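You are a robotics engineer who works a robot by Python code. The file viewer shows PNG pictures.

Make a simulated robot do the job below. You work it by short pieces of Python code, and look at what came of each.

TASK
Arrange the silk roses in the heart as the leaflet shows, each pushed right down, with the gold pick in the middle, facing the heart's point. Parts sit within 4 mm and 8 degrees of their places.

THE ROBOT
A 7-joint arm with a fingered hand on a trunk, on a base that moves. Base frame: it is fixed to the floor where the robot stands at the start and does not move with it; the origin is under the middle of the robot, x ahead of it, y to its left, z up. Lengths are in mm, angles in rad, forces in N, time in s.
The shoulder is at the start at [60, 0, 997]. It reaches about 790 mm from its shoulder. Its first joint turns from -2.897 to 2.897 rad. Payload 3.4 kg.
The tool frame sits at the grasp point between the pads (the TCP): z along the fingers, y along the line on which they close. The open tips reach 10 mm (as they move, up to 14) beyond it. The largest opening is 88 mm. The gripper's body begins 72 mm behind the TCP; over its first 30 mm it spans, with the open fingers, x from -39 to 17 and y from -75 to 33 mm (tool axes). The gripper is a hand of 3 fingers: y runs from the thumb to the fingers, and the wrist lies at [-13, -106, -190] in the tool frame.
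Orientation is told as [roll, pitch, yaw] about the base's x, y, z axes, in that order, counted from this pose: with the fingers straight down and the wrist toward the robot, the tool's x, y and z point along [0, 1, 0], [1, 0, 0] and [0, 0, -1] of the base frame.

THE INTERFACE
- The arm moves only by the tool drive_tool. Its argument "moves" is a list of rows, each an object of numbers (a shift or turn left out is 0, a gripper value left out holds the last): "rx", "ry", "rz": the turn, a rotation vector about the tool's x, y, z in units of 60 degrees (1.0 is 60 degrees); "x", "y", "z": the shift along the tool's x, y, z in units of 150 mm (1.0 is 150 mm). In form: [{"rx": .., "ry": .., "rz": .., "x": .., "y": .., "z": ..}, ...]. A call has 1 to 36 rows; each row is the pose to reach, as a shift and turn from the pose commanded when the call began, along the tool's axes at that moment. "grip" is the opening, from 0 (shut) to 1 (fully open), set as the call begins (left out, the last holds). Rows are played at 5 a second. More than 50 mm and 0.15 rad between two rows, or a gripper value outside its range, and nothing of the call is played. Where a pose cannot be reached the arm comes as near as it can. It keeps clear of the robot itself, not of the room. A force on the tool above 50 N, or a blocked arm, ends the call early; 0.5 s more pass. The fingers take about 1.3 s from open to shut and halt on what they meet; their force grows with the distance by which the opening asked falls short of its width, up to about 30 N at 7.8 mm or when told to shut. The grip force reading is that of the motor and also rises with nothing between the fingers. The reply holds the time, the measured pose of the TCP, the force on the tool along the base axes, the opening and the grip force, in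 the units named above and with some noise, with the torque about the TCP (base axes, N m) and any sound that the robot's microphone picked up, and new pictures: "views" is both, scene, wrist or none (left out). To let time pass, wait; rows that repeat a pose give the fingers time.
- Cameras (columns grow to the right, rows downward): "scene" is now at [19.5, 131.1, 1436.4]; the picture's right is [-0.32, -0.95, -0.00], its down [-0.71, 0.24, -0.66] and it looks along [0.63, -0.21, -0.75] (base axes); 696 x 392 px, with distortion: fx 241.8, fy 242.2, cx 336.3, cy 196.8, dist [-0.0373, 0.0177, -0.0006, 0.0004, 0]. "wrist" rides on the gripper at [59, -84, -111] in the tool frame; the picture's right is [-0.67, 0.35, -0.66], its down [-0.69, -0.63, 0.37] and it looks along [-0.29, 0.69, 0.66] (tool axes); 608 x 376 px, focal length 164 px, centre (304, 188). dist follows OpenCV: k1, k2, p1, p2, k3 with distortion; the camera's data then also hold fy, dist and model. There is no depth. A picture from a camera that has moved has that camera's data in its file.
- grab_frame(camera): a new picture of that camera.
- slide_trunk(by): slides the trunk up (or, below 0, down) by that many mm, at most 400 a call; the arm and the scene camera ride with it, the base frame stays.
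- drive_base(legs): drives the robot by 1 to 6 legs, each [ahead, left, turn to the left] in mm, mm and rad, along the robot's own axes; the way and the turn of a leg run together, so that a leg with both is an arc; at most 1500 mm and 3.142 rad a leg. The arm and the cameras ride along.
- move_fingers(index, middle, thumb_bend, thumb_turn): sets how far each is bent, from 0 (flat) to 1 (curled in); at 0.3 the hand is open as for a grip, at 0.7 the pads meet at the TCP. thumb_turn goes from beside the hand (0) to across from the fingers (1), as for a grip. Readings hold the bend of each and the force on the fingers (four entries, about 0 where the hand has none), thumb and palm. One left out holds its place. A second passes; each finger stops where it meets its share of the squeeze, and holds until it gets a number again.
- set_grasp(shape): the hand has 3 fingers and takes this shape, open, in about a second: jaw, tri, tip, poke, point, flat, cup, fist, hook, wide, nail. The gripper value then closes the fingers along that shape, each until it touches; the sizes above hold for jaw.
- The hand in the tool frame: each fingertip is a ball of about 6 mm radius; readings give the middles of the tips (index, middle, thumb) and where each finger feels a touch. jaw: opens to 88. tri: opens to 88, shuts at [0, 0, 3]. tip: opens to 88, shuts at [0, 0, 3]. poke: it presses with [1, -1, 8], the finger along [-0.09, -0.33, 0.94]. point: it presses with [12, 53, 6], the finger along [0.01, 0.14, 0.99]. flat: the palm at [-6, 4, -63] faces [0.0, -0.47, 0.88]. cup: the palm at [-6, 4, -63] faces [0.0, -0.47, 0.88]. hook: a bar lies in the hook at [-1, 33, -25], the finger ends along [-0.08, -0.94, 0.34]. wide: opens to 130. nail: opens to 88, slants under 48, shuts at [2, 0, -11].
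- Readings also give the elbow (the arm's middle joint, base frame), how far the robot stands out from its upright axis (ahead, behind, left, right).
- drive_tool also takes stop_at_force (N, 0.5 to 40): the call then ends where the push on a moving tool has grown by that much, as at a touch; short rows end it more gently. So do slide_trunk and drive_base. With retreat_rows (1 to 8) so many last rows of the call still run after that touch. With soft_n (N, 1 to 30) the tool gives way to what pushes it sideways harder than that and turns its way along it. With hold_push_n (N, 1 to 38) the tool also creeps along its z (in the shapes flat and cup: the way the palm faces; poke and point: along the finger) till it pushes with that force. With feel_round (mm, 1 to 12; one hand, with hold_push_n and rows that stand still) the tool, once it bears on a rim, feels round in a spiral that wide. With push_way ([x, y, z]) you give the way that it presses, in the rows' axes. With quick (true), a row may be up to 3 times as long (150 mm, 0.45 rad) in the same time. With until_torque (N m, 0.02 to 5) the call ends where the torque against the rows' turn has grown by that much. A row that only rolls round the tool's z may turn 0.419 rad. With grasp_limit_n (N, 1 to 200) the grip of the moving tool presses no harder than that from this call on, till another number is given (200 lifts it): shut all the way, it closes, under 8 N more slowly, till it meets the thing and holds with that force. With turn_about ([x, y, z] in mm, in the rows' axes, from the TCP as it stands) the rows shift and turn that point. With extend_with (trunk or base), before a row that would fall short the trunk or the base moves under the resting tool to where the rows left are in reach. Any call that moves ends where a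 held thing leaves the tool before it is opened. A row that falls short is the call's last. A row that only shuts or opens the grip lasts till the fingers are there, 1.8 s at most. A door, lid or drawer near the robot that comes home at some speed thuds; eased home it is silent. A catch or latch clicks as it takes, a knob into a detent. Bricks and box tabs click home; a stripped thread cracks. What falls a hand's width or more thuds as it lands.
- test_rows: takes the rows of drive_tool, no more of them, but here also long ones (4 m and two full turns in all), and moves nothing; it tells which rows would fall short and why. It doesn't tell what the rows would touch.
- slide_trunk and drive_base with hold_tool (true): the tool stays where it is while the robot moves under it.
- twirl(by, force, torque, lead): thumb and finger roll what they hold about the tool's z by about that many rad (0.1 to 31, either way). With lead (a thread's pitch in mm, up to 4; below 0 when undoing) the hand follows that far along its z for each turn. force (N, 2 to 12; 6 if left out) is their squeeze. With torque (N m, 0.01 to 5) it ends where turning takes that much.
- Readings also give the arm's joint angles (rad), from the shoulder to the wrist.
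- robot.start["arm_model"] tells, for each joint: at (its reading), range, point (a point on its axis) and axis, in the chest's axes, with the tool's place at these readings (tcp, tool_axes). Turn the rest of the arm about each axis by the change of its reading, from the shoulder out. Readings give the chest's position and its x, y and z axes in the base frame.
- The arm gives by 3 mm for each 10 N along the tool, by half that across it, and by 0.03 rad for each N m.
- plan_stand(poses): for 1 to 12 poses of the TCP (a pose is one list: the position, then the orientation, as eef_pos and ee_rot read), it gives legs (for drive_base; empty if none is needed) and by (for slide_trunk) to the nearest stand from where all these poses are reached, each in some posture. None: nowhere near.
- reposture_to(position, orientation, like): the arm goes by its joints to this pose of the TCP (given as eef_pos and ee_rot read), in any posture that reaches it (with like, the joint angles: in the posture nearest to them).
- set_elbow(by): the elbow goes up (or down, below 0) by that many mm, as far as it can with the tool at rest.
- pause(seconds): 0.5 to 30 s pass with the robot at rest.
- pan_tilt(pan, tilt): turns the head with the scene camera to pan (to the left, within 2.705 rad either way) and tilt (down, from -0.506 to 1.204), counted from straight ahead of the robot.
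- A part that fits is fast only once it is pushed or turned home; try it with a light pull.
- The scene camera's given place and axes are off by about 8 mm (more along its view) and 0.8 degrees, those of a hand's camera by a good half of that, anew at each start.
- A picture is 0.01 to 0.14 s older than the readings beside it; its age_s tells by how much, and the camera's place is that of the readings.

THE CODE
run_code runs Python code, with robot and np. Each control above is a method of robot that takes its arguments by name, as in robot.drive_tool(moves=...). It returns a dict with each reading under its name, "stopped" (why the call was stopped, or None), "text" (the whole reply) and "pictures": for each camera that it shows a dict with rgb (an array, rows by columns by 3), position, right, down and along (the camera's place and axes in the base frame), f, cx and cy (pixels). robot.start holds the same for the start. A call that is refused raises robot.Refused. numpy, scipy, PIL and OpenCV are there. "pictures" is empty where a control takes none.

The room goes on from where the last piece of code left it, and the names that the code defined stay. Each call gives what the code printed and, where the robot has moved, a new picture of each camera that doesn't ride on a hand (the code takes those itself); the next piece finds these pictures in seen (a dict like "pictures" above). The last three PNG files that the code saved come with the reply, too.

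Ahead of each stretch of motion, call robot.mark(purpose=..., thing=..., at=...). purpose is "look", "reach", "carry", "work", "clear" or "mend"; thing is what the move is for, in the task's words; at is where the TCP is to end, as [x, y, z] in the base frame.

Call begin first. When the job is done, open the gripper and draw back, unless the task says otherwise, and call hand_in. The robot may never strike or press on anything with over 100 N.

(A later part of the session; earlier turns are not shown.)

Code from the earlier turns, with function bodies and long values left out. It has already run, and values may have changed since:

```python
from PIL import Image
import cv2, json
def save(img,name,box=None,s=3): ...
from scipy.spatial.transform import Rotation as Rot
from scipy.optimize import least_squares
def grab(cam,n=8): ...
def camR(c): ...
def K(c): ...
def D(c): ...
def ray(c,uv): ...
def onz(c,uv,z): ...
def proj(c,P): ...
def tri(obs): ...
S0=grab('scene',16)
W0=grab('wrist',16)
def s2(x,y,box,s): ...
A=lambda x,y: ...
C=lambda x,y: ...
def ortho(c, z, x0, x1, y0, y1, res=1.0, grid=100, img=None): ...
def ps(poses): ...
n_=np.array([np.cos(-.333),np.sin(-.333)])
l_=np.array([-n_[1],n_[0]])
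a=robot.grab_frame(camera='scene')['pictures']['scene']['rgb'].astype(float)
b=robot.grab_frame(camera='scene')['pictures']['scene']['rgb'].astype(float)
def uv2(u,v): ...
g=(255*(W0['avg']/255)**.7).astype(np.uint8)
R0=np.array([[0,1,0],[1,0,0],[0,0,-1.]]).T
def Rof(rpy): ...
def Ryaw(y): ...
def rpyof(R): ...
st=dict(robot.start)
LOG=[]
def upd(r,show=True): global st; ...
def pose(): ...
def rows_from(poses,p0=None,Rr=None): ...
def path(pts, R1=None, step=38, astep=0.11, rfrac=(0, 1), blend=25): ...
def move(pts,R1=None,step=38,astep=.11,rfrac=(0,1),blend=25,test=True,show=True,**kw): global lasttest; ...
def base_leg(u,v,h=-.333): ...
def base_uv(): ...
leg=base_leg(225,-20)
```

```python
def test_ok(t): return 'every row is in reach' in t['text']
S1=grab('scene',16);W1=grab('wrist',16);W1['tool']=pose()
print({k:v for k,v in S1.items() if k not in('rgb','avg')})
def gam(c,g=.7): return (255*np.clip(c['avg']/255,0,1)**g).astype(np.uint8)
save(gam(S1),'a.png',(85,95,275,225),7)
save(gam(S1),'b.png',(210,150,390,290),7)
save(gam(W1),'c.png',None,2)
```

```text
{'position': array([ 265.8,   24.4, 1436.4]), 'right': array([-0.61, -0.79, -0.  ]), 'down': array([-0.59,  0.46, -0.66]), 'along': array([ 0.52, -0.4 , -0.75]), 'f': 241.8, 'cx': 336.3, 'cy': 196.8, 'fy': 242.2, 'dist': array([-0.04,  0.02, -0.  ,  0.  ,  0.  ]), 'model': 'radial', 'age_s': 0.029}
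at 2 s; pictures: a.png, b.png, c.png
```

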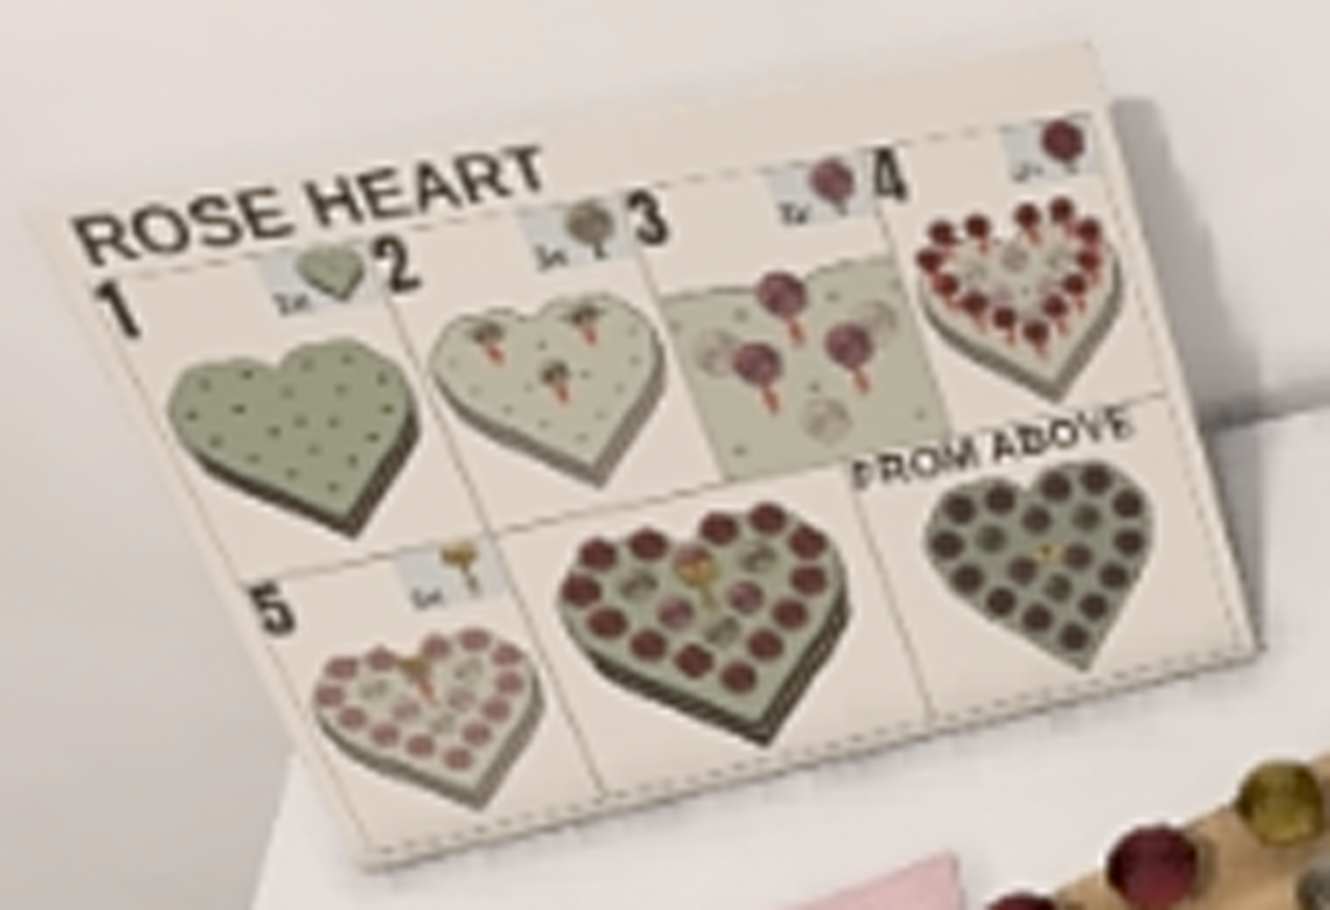

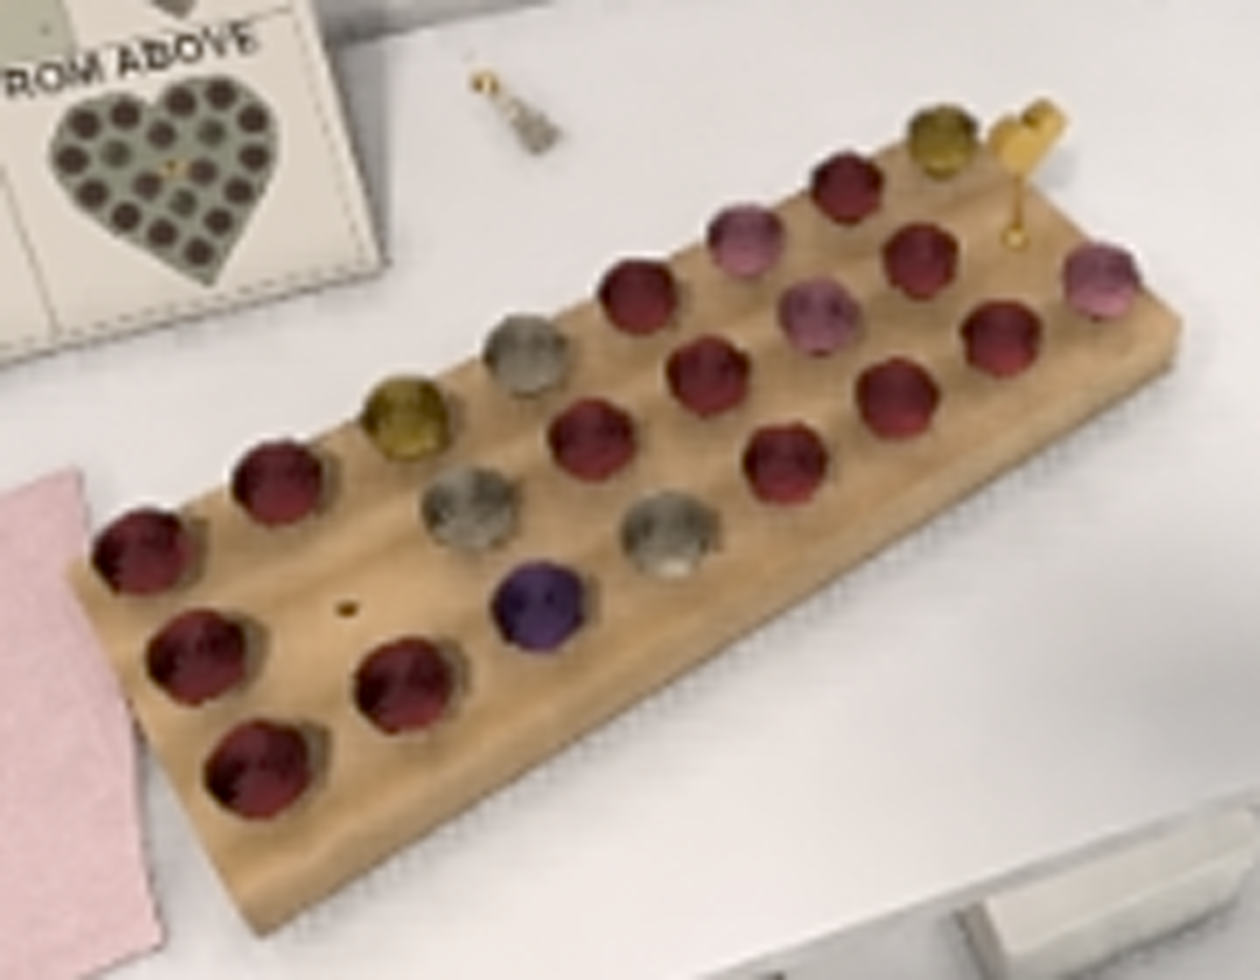

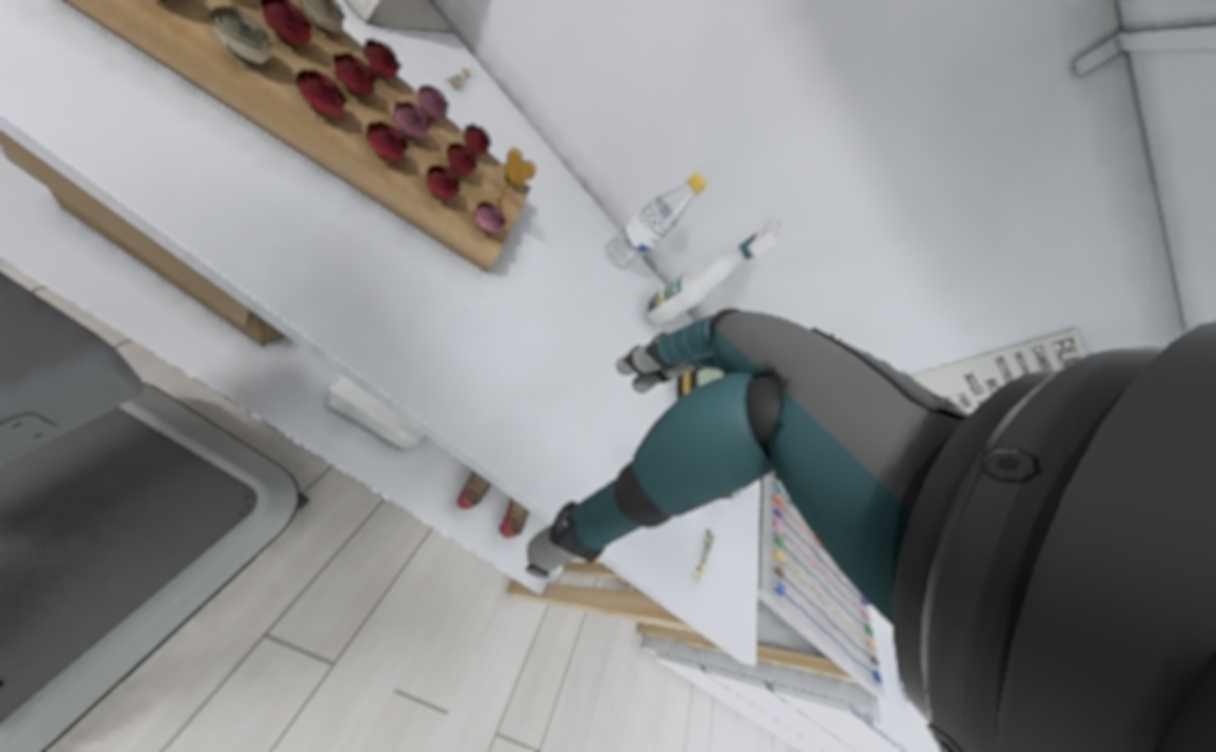

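```python
robot.mark(purpose='reach',thing='white rose',at=[630,-142,865])
move([[520,-200,1030],[610,-150,985]],Ryaw(-.05),blend=80,grip=.62)
print(st['joint angles'],st['fingertips'],st['elbow'],st['chest position'])
W2=grab('wrist',12);W2['tool']=pose();S2=grab('scene',12)
save(gam(W2),'a.png',None,2)
save(gam(W2),'b.png',(140,40,400,300),4)
```

```text
t 7.8 pos [610.3, -151.8, 987.3] rot [-0.002, 0.002, -0.046] F [-0.6, 0.3, 0.3] M [0.03, 0.02, -0.01] w 55.3 ff 0.0 stop None
  > joints allow a turn about the tool's z of: [3.142, -2.618]
[1.295, -0.895, 0.993, 2.269, 1.258, 1.115, -1.033] [[4.9, 32.1, 4.1], [-9.0, 32.2, 2.8], [-0.3, -34.7, 2.8]] [299.7, 75.8, 1176.3] [202.9, -93.5, 996.3]
at 8 s; pictures: scene, a.png, b.png
```

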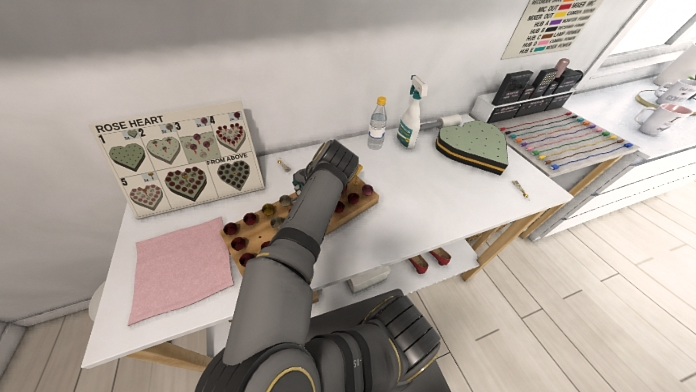

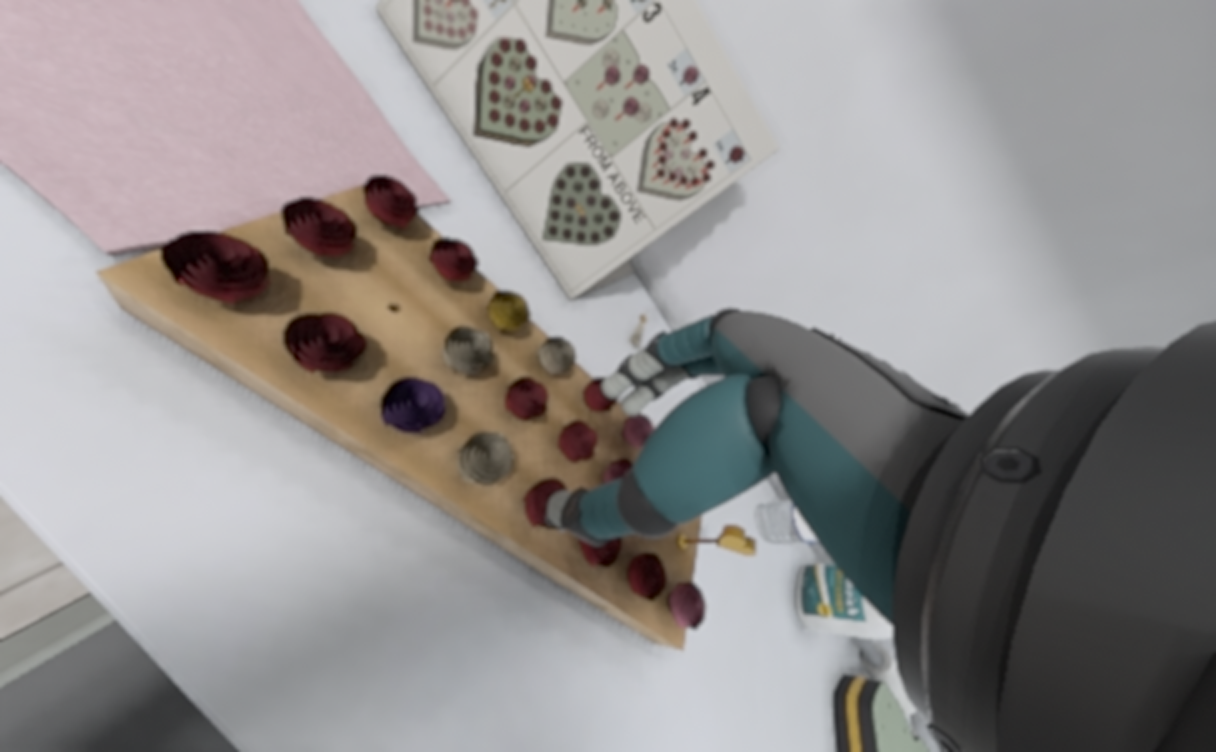

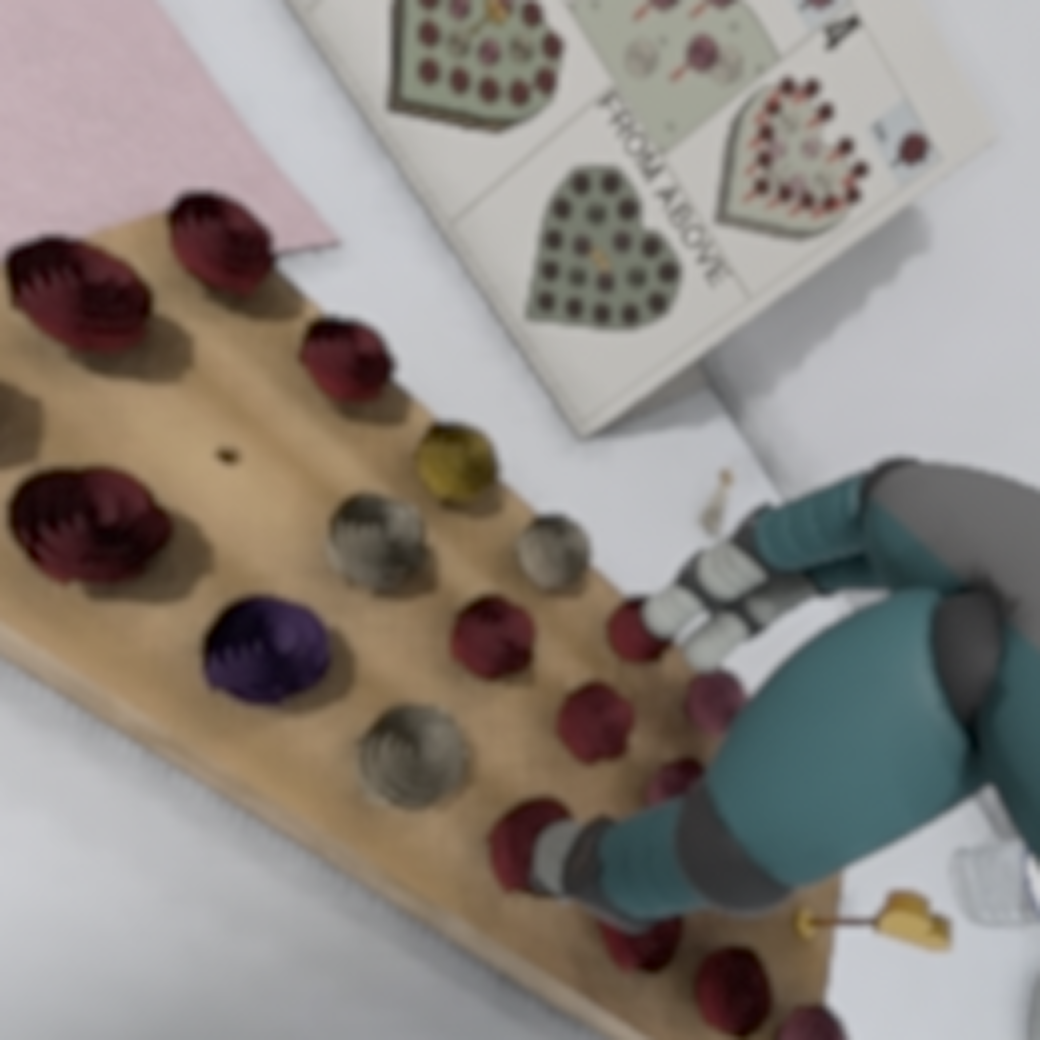

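```python
W0['tool']=(np.array(robot.start['eef_pos']),Rof(robot.start['ee_rot']))
for W in (W0,W1,W2):
    p,R=W['tool']; print(R.T@(W['position']-p), np.round(Rot.from_matrix(R.T@camR(W)).as_rotvec(),4).tolist())
B=lambda x,y:s2(x,y,(210,150),7)
oW2={(0,0):(215,266),(0,1):(324,342),(0,2):(413,404),(0,3):(486,457),(0,6):(646,575),(0,7):(686,604),(1,0):(320,226),(1,2):(468,351),(1,3):(526,398),(1,4):(577,440),(2,0):(390,201),(2,1):(453,259),(2,2):(508,311),(2,3):(556,355),'hole':(393,307),'col':(683,541)}
oS1={(0,0):(257,769),(0,1):(404,685),(0,2):(538,606),(0,3):(668,533),(0,4):(784,464),(0,5):(896,398),(0,6):(1001,338),(0,7):(1101,280),(1,0):(197,657),'hole':(347,609),(1,2):(468,508),(1,3):(591,440),(1,4):(707,376),(1,5):(819,315),(1,6):(920,260),'col':(1015,238),(2,0):(141,552),(2,1):(279,482),(2,2):(406,417),(2,3):(525,355),(2,4):(638,296),(2,5):(746,240),(2,6):(846,187),(2,7):(941,139)}
oS0={(0,0):(520,741),(0,1):(620,720),(0,2):(716,699),(0,3):(810,681),(0,4):(901,662),(0,5):(990,643),(0,6):(1076,626),(0,7):(1160,608),(1,0):(498,676),'hole':(593,681),(1,2):(686,637),(1,3):(777,618),(1,4):(864,602),(1,5):(949,586),(1,6):(1032,570),'col':(1108,579),(2,0):(477,613),(2,1):(570,597),(2,2):(658,580),(2,3):(747,564),(2,4):(831,548),(2,5):(913,532),(2,6):(994,517),(2,7):(1074,503)}
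oW1={(0,3):(241,35),(0,4):(321,93),(0,5):(386,142),(0,6):(442,182),(0,7):(489,217),(1,4):(354,74),(1,5):(411,120),(1,6):(461,159),(2,4):(381,59),(2,5):(432,102),(2,6):(477,139)}
oW0={(0,0):(451,85),(0,1):(485,123),(0,2):(517,161),(0,3):(546,195),(0,4):(573,226),(0,5):(598,257),(0,6):(622,285),(0,7):(643,312),(1,0):(478,84),(2,0):(501,84),(2,1):(528,118),(2,2):(554,147)}
views=[('s',S0,{k:A(*v) for k,v in oS0.items()}),('s',S1,{k:B(*v) for k,v in oS1.items()}),('w',W0,{k:C(*v) for k,v in oW0.items()}),('w',W1,{k:C(*v) for k,v in oW1.items()}),('w',W2,{k:C(*v) for k,v in oW2.items()})]
def corr(c,d):
    R=camR(c); q=dict(c); q['position']=np.array(c['position'])+R@d[:3]; R2=R@Rot.from_rotvec(d[3:]).as_matrix()
    q['right'],q['down'],q['along']=R2.T; return q
def rackpts(x):
    o=x[:2];a=x[2];px,py=x[3:5];zr,zt,zc=x[5:8]
    ex=np.array([np.cos(a),np.sin(a)]);ey=np.array([np.sin(a),-np.cos(a)])
    P={(r,c):np.r_[o+r*px*ex+c*py*ey,zr] for r in range(3) for c in range(8)}
    P['hole']=np.r_[P[(1,1)][:2],zt];P['col']=np.r_[P[(1,7)][:2],zc];return P
def res(x):
    P=rackpts(x);out=[]
    for i,(t,c,o) in enumerate(views):
        q=corr(corr(c,x[8:14] if t=='s' else x[14:20]),x[20+6*i:26+6*i])
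        ks=list(o);out.append(((proj(q,[P[k] for k in ks])-np.array([o[k] for k in ks]))/.4).ravel())
        out.append(x[20+6*i:26+6*i]/np.array([.7,.7,.7,.002,.002,.002]))
    out.append(x[8:14]/np.array([5,5,8,.009,.009,.009]));out.append(x[14:20]/np.array([3,3,4,.005,.005,.005]))
    return np.concatenate(out)
x0=np.r_[628,38,0,60,60,862,840,842,np.zeros(12+6*len(views))]
r=least_squares(res,x0,x_scale='jac');x=r.x;cov=np.linalg.inv(r.jac.T@r.jac);sd=np.sqrt(np.diag(cov))
np.set_printoptions(precision=3,suppress=True,linewidth=150)
print(x[:8],sd[:8]);print('scene',x[8:14],sd[8:14]);print('wrist',x[14:20],sd[14:20]);print(x[20:].reshape(-1,6));print(np.std(r.fun))
dS=x[8:14].copy();dW=x[14:20].copy();RP=rackpts(x);print(RP[(0,3)])
```

```text
[  59.5   -85.06 -112.46] [-0.7261, 0.8139, 2.2848]
[  57.13  -84.79 -110.67] [-0.7247, 0.8179, 2.2844]
[  58.55  -84.91 -108.55] [-0.7264, 0.8171, 2.2858]
[624.118  36.118  -0.001  60.15   60.015 859.357 838.859 840.549] [3.069 2.763 0.003 0.293 0.194 3.414 3.561 3.586]
scene [  4.163   1.271 -12.274  -0.008   0.001  -0.016] [3.19  3.429 3.453 0.004 0.004 0.003]
wrist [ 0.11  -0.68   3.513 -0.002  0.001 -0.003] [2.58  2.445 3.299 0.002 0.003 0.002]
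[[ 0.026  0.13   0.086 -0.001  0.    -0.001]
 [ 0.055 -0.103 -0.18   0.001 -0.    -0.   ]
 [-0.328 -0.01   0.287 -0.001 -0.001 -0.001]
 [ 0.073 -0.012 -0.274 -0.    -0.001  0.001]
 [ 0.261 -0.015  0.094  0.001  0.002 -0.   ]]
0.6367560758751257
[ 623.87  -143.927  859.357]
at 8 s; pictures: none, as the robot has not moved
```

```python
for c in (S0,S1,S2,W0,W1,W2): print(c['position'],c['along'],c['right'])
for L in LOG: print(L['eef_pos'],L['robot x, y, heading'],L['chest position'])
def look(c,P,size=60,out=600,up=(0,0,1),img=None):
    # virtual pinhole view from camera c toward point P; size = mm across at P
    o=np.array(c['position']);d=np.array(P,float)-o;L=np.linalg.norm(d);d/=L
    r=np.cross(d,up);r/=np.linalg.norm(r);dn=np.cross(d,r)
    f=out*L/size
    q=dict(position=o,right=r,down=dn,along=d,f=f,cx=(out-1)/2,cy=(out-1)/2)
    u,v=np.meshgrid(np.arange(out),np.arange(out))
    dirs=(u-q['cx'])[...,None]/f*r+(v-q['cy'])[...,None]/f*dn+d
    Q=dirs.reshape(-1,3)@camR(c);x=Q[:,0]/Q[:,2];y=Q[:,1]/Q[:,2];dd=D(c);r2=x*x+y*y;k=1+dd[0]*r2+dd[1]*r2*r2
    xd=x*k+2*dd[2]*x*y+dd[3]*(r2+2*x*x);yd=y*k+dd[2]*(r2+2*y*y)+2*dd[3]*x*y
    mu=(xd*c['f']+c['cx']).reshape(out,out).astype(np.float32);mv=(yd*c.get('fy',c['f'])+c['cy']).reshape(out,out).astype(np.float32)
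    src=c['avg'] if img is None else img
    q['avg']=cv2.remap(src.astype(np.float32),mu,mv,cv2.INTER_CUBIC);q['rgb']=np.clip(q['avg'],0,255).astype(np.uint8)
    return q
Wc=corr(W2,dW);W1c=corr(W1,dW)
ims=[gam(look(Wc,RP[k],70,420),.6) for k in [(0,0),(0,1),(0,3)]]+[gam(look(W1c,RP[k],70,420),.6) for k in [(0,4),(0,6)]]+[gam(look(Wc,RP['col']+[0,0,35],110,420),.6)]
Image.fromarray(np.vstack([np.hstack(ims[:3]),np.hstack(ims[3:])])).save('a.png')
```

```text
[  19.5  131.1 1436.4] [ 0.627 -0.209 -0.75 ] [-0.317 -0.949 -0.   ]
[ 265.8   24.4 1436.4] [ 0.523 -0.404 -0.75 ] [-0.611 -0.791 -0.   ]
[ 266.9   25.2 1436.6] [ 0.523 -0.404 -0.75 ] [-0.611 -0.792  0.001]
[ 127.7 -254.5 1159.8] [ 0.694 -0.287 -0.66 ] [ 0.347 -0.67   0.656]
[ 241.  -376.5 1159.6] [ 0.563 -0.498 -0.66 ] [ 0.107 -0.748  0.655]
[ 528.4  -89.2 1095.9] [ 0.678 -0.32  -0.662] [ 0.317 -0.685  0.656]
[302.5, -458.4, 1049.1] [201.1, -91.9, -0.332] [203.2, -92.3, 996.1]
[610.3, -151.8, 987.3] [200.9, -91.8, -0.332] [202.9, -93.5, 996.3]
at 8 s; pictures: a.png
```

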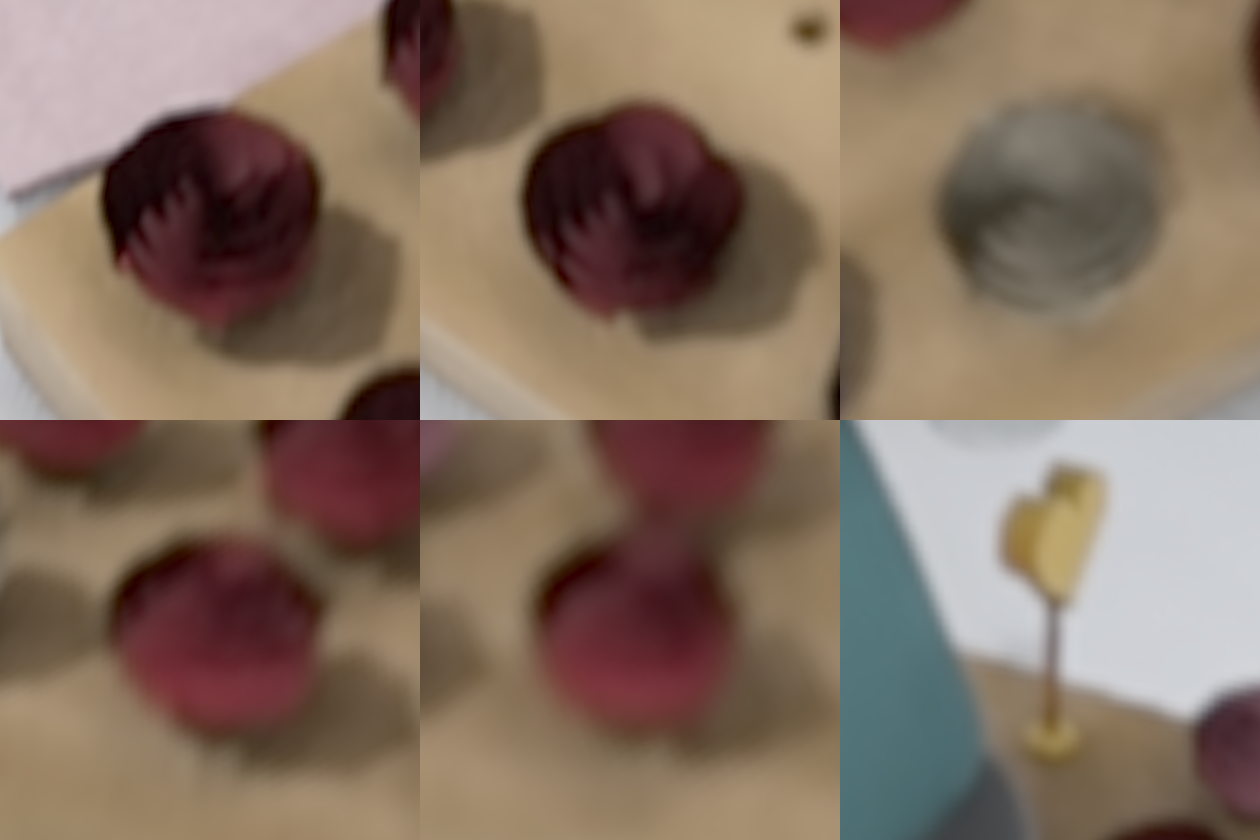

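```python
MS=[]  # mount samples
def wshot(n=8):
    W=grab('wrist',n);W['tool']=pose();W['tips']=np.array(st['fingertips']);W['t']=st['time_s']
    p,R=W['tool'];MS.append(np.r_[R.T@(W['position']-p),Rot.from_matrix(R.T@camR(W)).as_rotvec()]);return W
for W in (W0,W1,W2):
    p,R=W['tool'];MS.append(np.r_[R.T@(W['position']-p),Rot.from_matrix(R.T@camR(W)).as_rotvec()])
def mount():
    m=np.mean(MS,axis=0);w=len(MS)/(len(MS)+12.)
    return w*m[:3]+(1-w)*np.array([59,-84,-111.]),Rot.from_rotvec(m[3:]).as_matrix()
def toolfromcam(W):
    t,Rm=mount();R=camR(W)@Rm.T;return np.array(W['position'])-R@t,R
move([[625,-144,905]],Ryaw(-.05),grip=.56)
W3=wshot(12);print(MS[-1],toolfromcam(W3)[0],st['fingertips'])
def circ(img,c,P,r,col,s=1):
    uv=proj(c,P)[0];L=np.linalg.norm(np.array(P)-c['position'])
    cv2.circle(img,(int(uv[0]*16),int(uv[1]*16)),int(r*c['f']/L*16),col,1,cv2.LINE_AA,4)
p,R=toolfromcam(W3);q=look(corr(W3,dW),p+[0,0,-18],130,1000);im=gam(q,.6)
for t in W3['tips']: circ(im,q,p+R@t,6,(255,255,0))
for k in [(0,3),(1,3),(0,4),(0,2),(1,4)]: circ(im,q,RP[k],18,(0,255,255))
Image.fromarray(im).save('a.png');save(gam(W3),'b.png',None,2)
```

```text
t 9.0 pos [625.2, -145.4, 902.3] rot [0.005, 0.0, -0.056] F [-0.7, -0.3, -0.6] M [-0.02, 0.03, 0.02] w 49.2 ff 0.1 stop None
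  > joints allow a turn about the tool's z of: [3.491, -2.618]
[  59.182  -85.115 -110.605   -0.728    0.819    2.281] [ 624.629 -145.142  902.266] [[4.9, 30.9, 3.0], [-9.6, 30.9, 3.7], [0.3, -30.9, 3.0]]
at 9 s; pictures: scene, a.png, b.png
```

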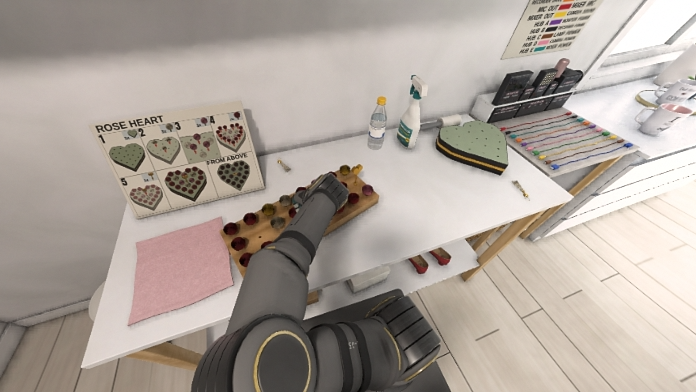

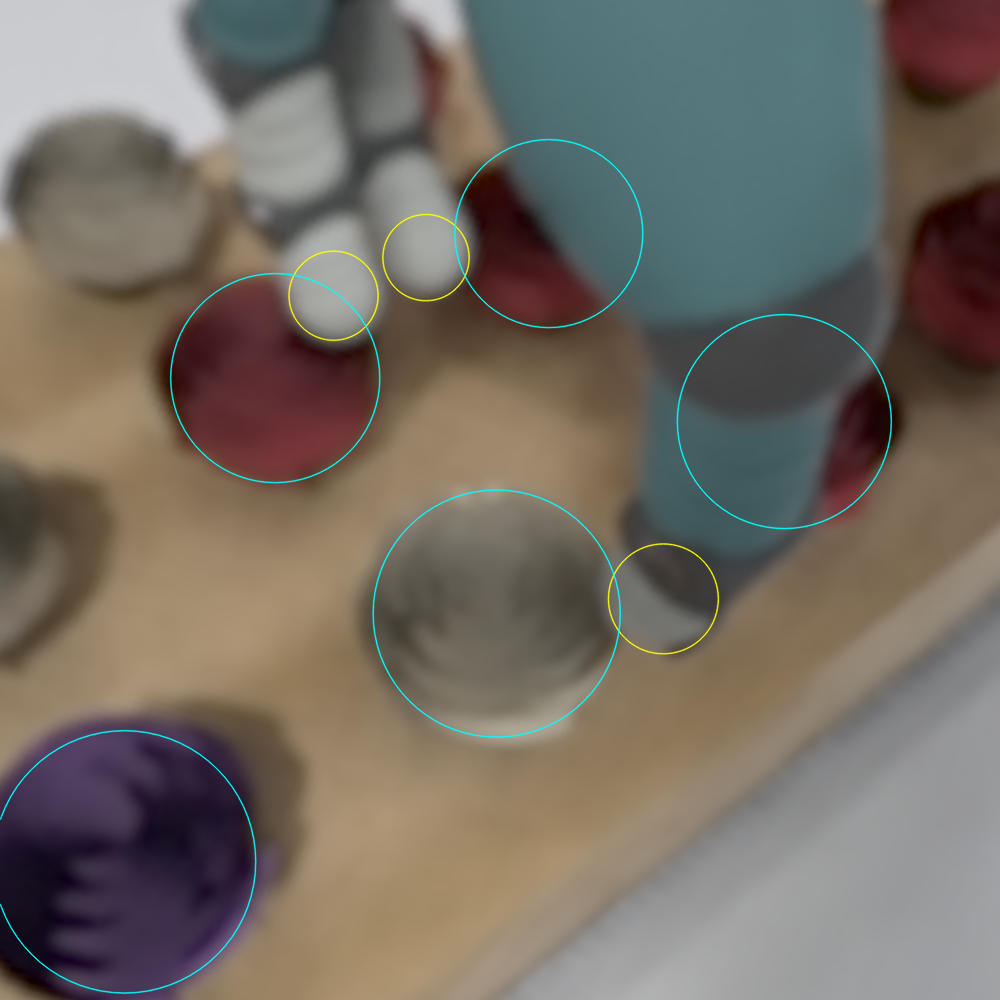

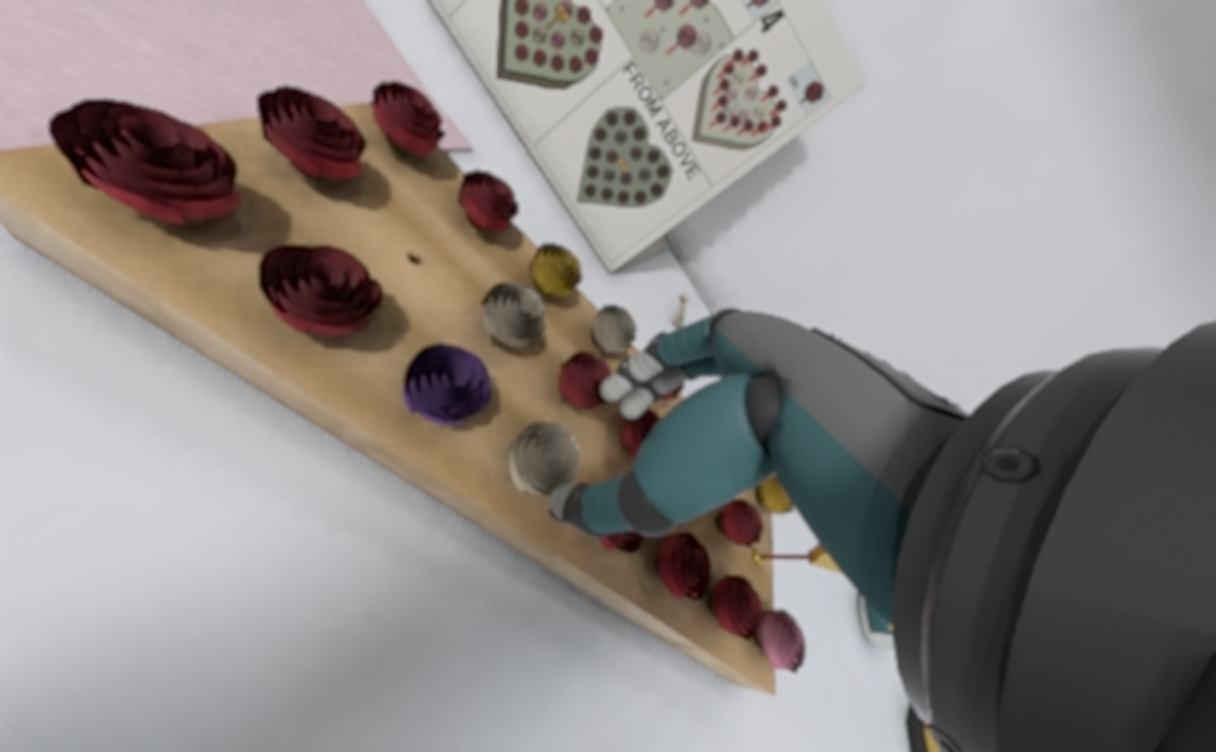

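```python
W3c=corr(W3,dW)
def ring(img,c,P,r,col,ax=(0,0,1)):
    ax=np.array(ax,float);e1=np.cross(ax,[1,0,0.1]);e1/=np.linalg.norm(e1);e2=np.cross(ax,e1)
    a=np.linspace(0,2*np.pi,60);uv=proj(c,np.array(P)+r*(np.cos(a)[:,None]*e1+np.sin(a)[:,None]*e2))
    cv2.polylines(img,[(uv*16).astype(np.int32)],True,col,1,cv2.LINE_AA,4)
ims=[]
for k in [(0,0),(0,1),(0,2),(1,0),(2,0),(0,6)]:
    q=look(W3c,RP[k],60,440);im=gam(q,.5)
    for dz in (-20,-10,0,10):
        uv=proj(q,RP[k]+[0,0,dz])[0];cv2.drawMarker(im,(int(uv[0]),int(uv[1])),(0,255,255),cv2.MARKER_CROSS,10)
    ims.append(im);d=RP[k]-W3c['position'];print(k,np.degrees(np.arctan2(-d[2],np.hypot(d[0],d[1]))))
Image.fromarray(np.vstack([np.hstack(ims[:3]),np.hstack(ims[3:])])).save('a.png')
```

```text
(0, 0) 46.892270535005224
(0, 1) 57.29153554911646
(0, 2) 62.93398010290961
(1, 0) 39.826408456567584
(2, 0) 33.323584330453194
(0, 6) 30.953185722299942
at 9 s; pictures: a.png
```

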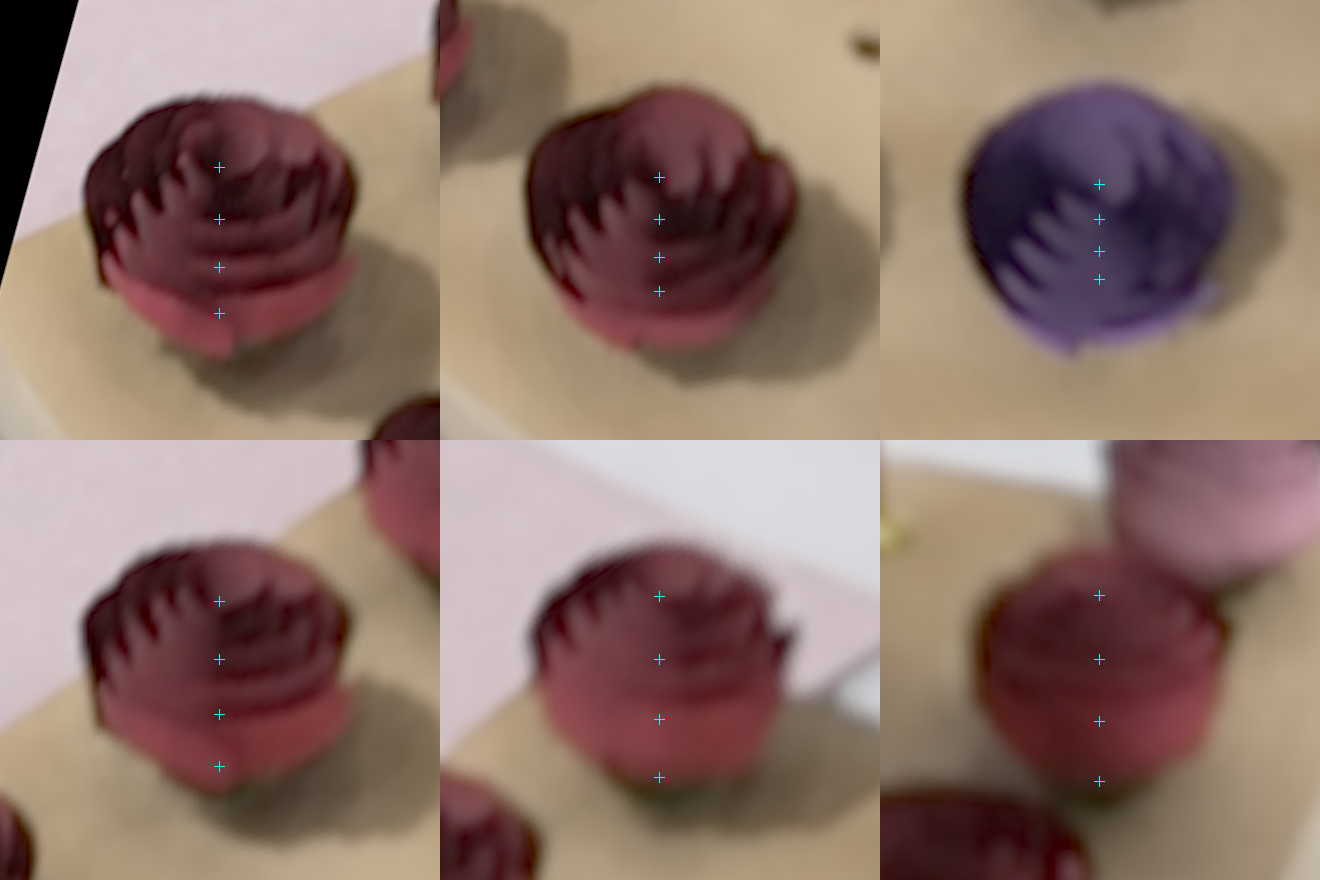

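```python
def rose_center(c,P,rad=18.,dbg=None):
    # silhouette circle of a rose near P, against wood
    q=look(c,P,60,240);im=cv2.GaussianBlur(q['avg'],(0,0),1.0);s=4.
    ang=np.linspace(0,2*np.pi,72,endpoint=False);rr=np.arange(11,25,.25)
    ctr=np.array([119.5,119.5])
    for it in range(2):
        mu=(ctr[0]+s*rr[None]*np.cos(ang)[:,None]).astype(np.float32);mv=(ctr[1]+s*rr[None]*np.sin(ang)[:,None]).astype(np.float32)
        pr=cv2.remap(im,mu,mv,cv2.INTER_LINEAR)
        f1=(pr[...,0]-pr[...,1])/(pr.sum(2)+30);f2=(pr[...,1]-pr[...,2])/(pr.sum(2)+30)
        g=np.hypot(np.gradient(f1,axis=1),np.gradient(f2,axis=1))
        # use unnormalised colour change for the edge place
        g2=np.linalg.norm(np.gradient(pr,axis=1),axis=2)
        sc=g/g.max(1,keepdims=True)*g2/g2.max(1,keepdims=True)*np.exp(-((rr-rad)/4)**2/2)
        re=rr[sc.argmax(1)];pts=ctr+s*re[:,None]*np.c_[np.cos(ang),np.sin(ang)]
        r=least_squares(lambda x:np.r_[(np.linalg.norm(pts-x[:2],axis=1)-x[2])/s,(x[2]/s-rad)*2],np.r_[ctr,rad*s],loss='cauchy',f_scale=.7);ctr=r.x[:2]
    if dbg is not None:
        o=gam(q,.6)
        for p_ in pts: cv2.circle(o,(int(p_[0]),int(p_[1])),1,(255,255,0),-1)
        cv2.circle(o,(int(ctr[0]*16),int(ctr[1]*16)),int(r.x[2]*16),(0,255,255),1,cv2.LINE_AA,4);dbg.append(o)
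    d=ray(q,ctr)[0];return proj(c,q['position']+d*100)[0],r.x[2]/s
dbg=[];oW3={};oW2b={}
for k in [(0,0),(0,1),(0,2),(0,3),(1,0),(1,2),(1,3),(2,1),(2,2),(2,3),(0,5),(0,7)]:
    oW3[k],rad=rose_center(W3c,RP[k],dbg=dbg);print(k,onz(W3c,oW3[k],RP[k][2])[0]-RP[k],rad)
for k in [(0,0),(0,1),(0,2),(0,3),(1,0),(1,2),(1,3),(1,4),(2,1),(2,2),(2,3),(0,6)]:
    oW2b[k],rad=rose_center(Wc,RP[k],dbg=dbg);print(k,onz(Wc,oW2b[k],RP[k][2])[0]-RP[k],rad)
Image.fromarray(np.vstack([np.hstack(dbg[i:i+6]) for i in range(0,24,6)])).save('a.png')
```

```text
(0, 0) [ 0.258 -0.412  0.   ] 17.915890451832535
(0, 1) [ 0.273 -0.16   0.   ] 17.996404579068837
(0, 2) [0.726 0.316 0.   ] 17.890479695858634
(0, 3) [0.352 0.862 0.   ] 18.384088121015804
(1, 0) [-0.628 -0.472  0.   ] 17.562667923006572
(1, 2) [0.759 0.321 0.   ] 18.19610723536066
(1, 3) [-0.663  1.043  0.   ] 17.574983947405173
(2, 1) [-2.515 -0.264  0.   ] 16.81973187832724
(2, 2) [-2.862  0.702  0.   ] 17.416349459250455
(2, 3) [-1.821  0.717  0.   ] 17.23429362136631
(0, 5) [-0.41   2.148  0.   ] 17.3530231873024
(0, 7) [-1.121  2.609  0.   ] 16.86283748551783
(0, 0) [-0.015 -1.453  0.   ] 17.790759889394202
(0, 1) [ 0.248 -0.204  0.   ] 17.64220090806092
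(0, 2) [ 0.734 -0.351  0.   ] 17.374035885878286
(0, 3) [0.274 0.023 0.   ] 18.027098492642747
(1, 0) [-0.651 -1.42   0.   ] 17.368564209437764
(1, 2) [-1.578 -0.359  0.   ] 17.968932111227065
(1, 3) [-0.594  0.309  0.   ] 16.977861817413704
(1, 4) [-0.492  0.097  0.   ] 17.05964855766611
(2, 1) [-2.535 -1.16   0.   ] 16.748632847265558
(2, 2) [-2.697 -0.277  0.   ] 17.047206043094338
(2, 3) [-1.919 -0.19   0.   ] 17.03196358749217
(0, 6) [-1.632  2.137  0.   ] 17.0076986967779
at 9 s; pictures: a.png
```

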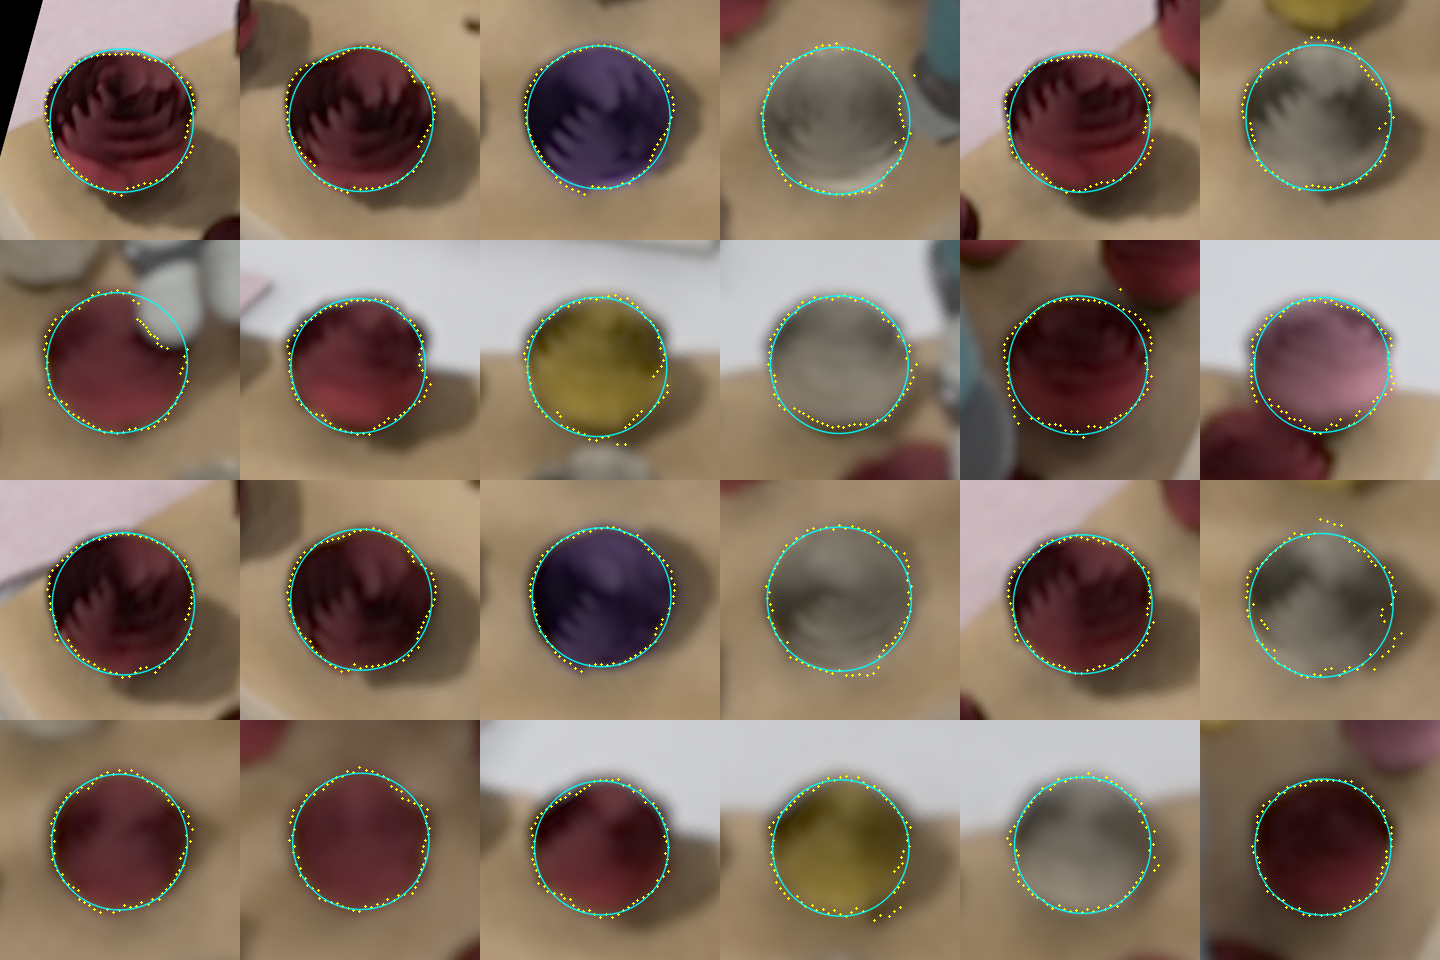

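```python
def pose():
    q=robot.grab_frame(camera='wrist')['pictures']['wrist'];return toolfromcam(q)
def wshot(n=8):
    W=grab('wrist',n);W['tips']=np.array(st['fingertips']);W['t']=st['time_s']
    p,R=np.array(st['eef_pos']),Rof(st['ee_rot'])
    if not MS or W['t']!=globals().get('_lt'): MS.append(np.r_[R.T@(W['position']-p),Rot.from_matrix(R.T@camR(W)).as_rotvec()])
    globals()['_lt']=W['t'];W['tool']=toolfromcam(W);return W
Rg=Ryaw(-.05);G=np.array([624.2,-143.3,859.])-Rg@np.array([-1.5,.5,3])
print(G)
move([G],Rg,step=15,stop_at_force=6)
print(pose()[0],rpyof(pose()[1]))
W4=wshot()
upd(robot.drive_tool(moves=[{}],grip=0,grasp_limit_n=10))
print(st['fingertips'],st['finger forces'],pose()[0])
W5=wshot()
p,R=W5['tool']
Image.fromarray(np.hstack([gam(look(corr(W,dW),p+[0,0,-5],90,650),.6) for W in (W4,W5)])).save('a.png')
```

```text
[ 623.776 -141.777  862.   ]
t 12.1 pos [624.9, -140.1, 863.4] rot [-0.002, -0.001, -0.049] F [-0.6, -0.1, 1.3] M [0.01, -0.12, -0.05] w 48.7 ff 0.1 stop None
  > touch: [-, [-7.0, 44.6, -1.8], -]
  > joints allow a turn about the tool's z of: [3.665, -2.618]
[ 625.357 -141.042  862.567] [-0.005 -0.002 -0.046]
t 13.7 pos [626.0, -140.5, 862.9] rot [-0.002, 0.001, -0.048] F [-0.4, 0.5, -0.4] M [0.0, 0.03, 0.0] w 28.8 ff 7.5 stop None
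  > mean force: [0.07, -0.04, 0.25]
  > touch: [[3.7, 15.2, 3.1], [-7.6, 14.5, 2.5], [0.8, -18.4, 1.8]]
  > joints allow a turn about the tool's z of: [3.665, -2.618]
[[5.0, 19.2, 3.0], [-9.9, 18.4, 4.1], [1.2, -24.3, 1.7]] [2.7, 3.3, 0.0, 0.1, 6.3, 0.0] [ 623.41  -140.518  862.734]
at 14 s; pictures: scene, a.png
```

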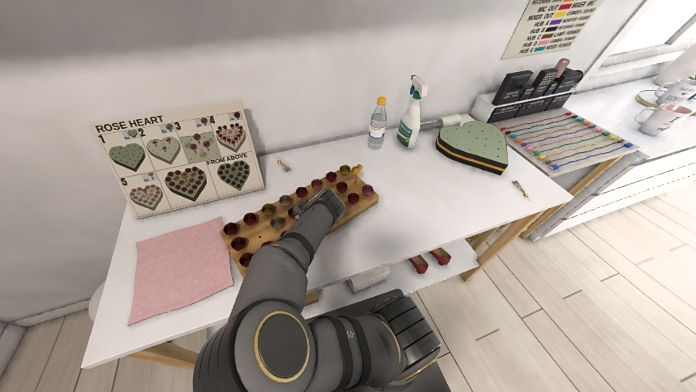

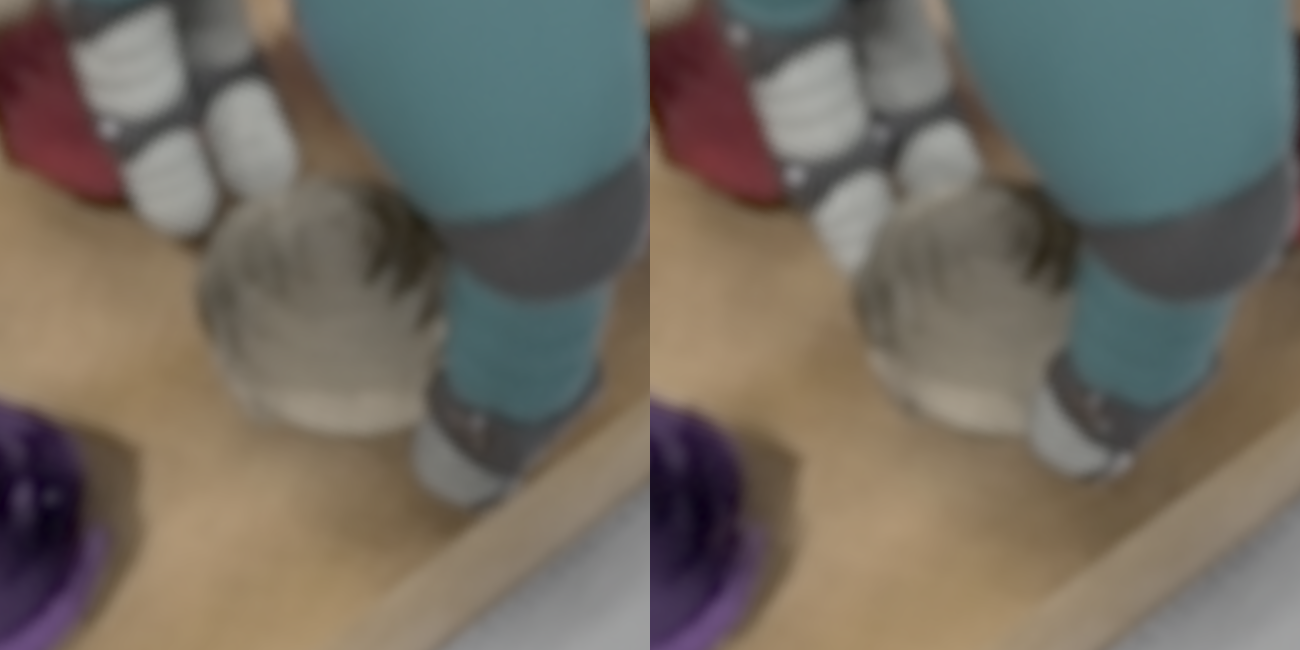

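```python
robot.mark(purpose='carry',thing='white rose',at=[512,-900,890])
p,R=pose()
move([p+[0,0,75]],R,step=14,grip=0)
print(st['fingertips'],st['finger forces'],pose()[0])
W6=wshot(12);S6=grab('scene',12)
p,R=W6['tool']
Image.fromarray(np.hstack([gam(look(corr(W6,dW),p+[0,0,-25],90,650),.6),gam(look(corr(S6,dS),p+[0,0,-25],150,650),.6)])).save('a.png')
```

```text
t 15.8 pos [625.5, -138.9, 937.1] rot [-0.004, 0.001, -0.048] F [0.1, 0.3, -0.9] M [0.01, -0.02, 0.01] w 29.3 ff 6.8 stop None
  > touch: [[3.1, 14.9, 3.1], [-6.8, 14.6, 2.8], [0.4, -19.1, 2.7]]
  > joints allow a turn about the tool's z of: [3.491, -2.618]
[[5.0, 19.2, 3.0], [-9.4, 17.8, 3.6], [1.2, -24.3, 1.7]] [3.6, 4.3, 0.0, 0.0, 7.1, 0.0] [ 625.225 -140.85   937.313]
at 16 s; pictures: scene, a.png
```

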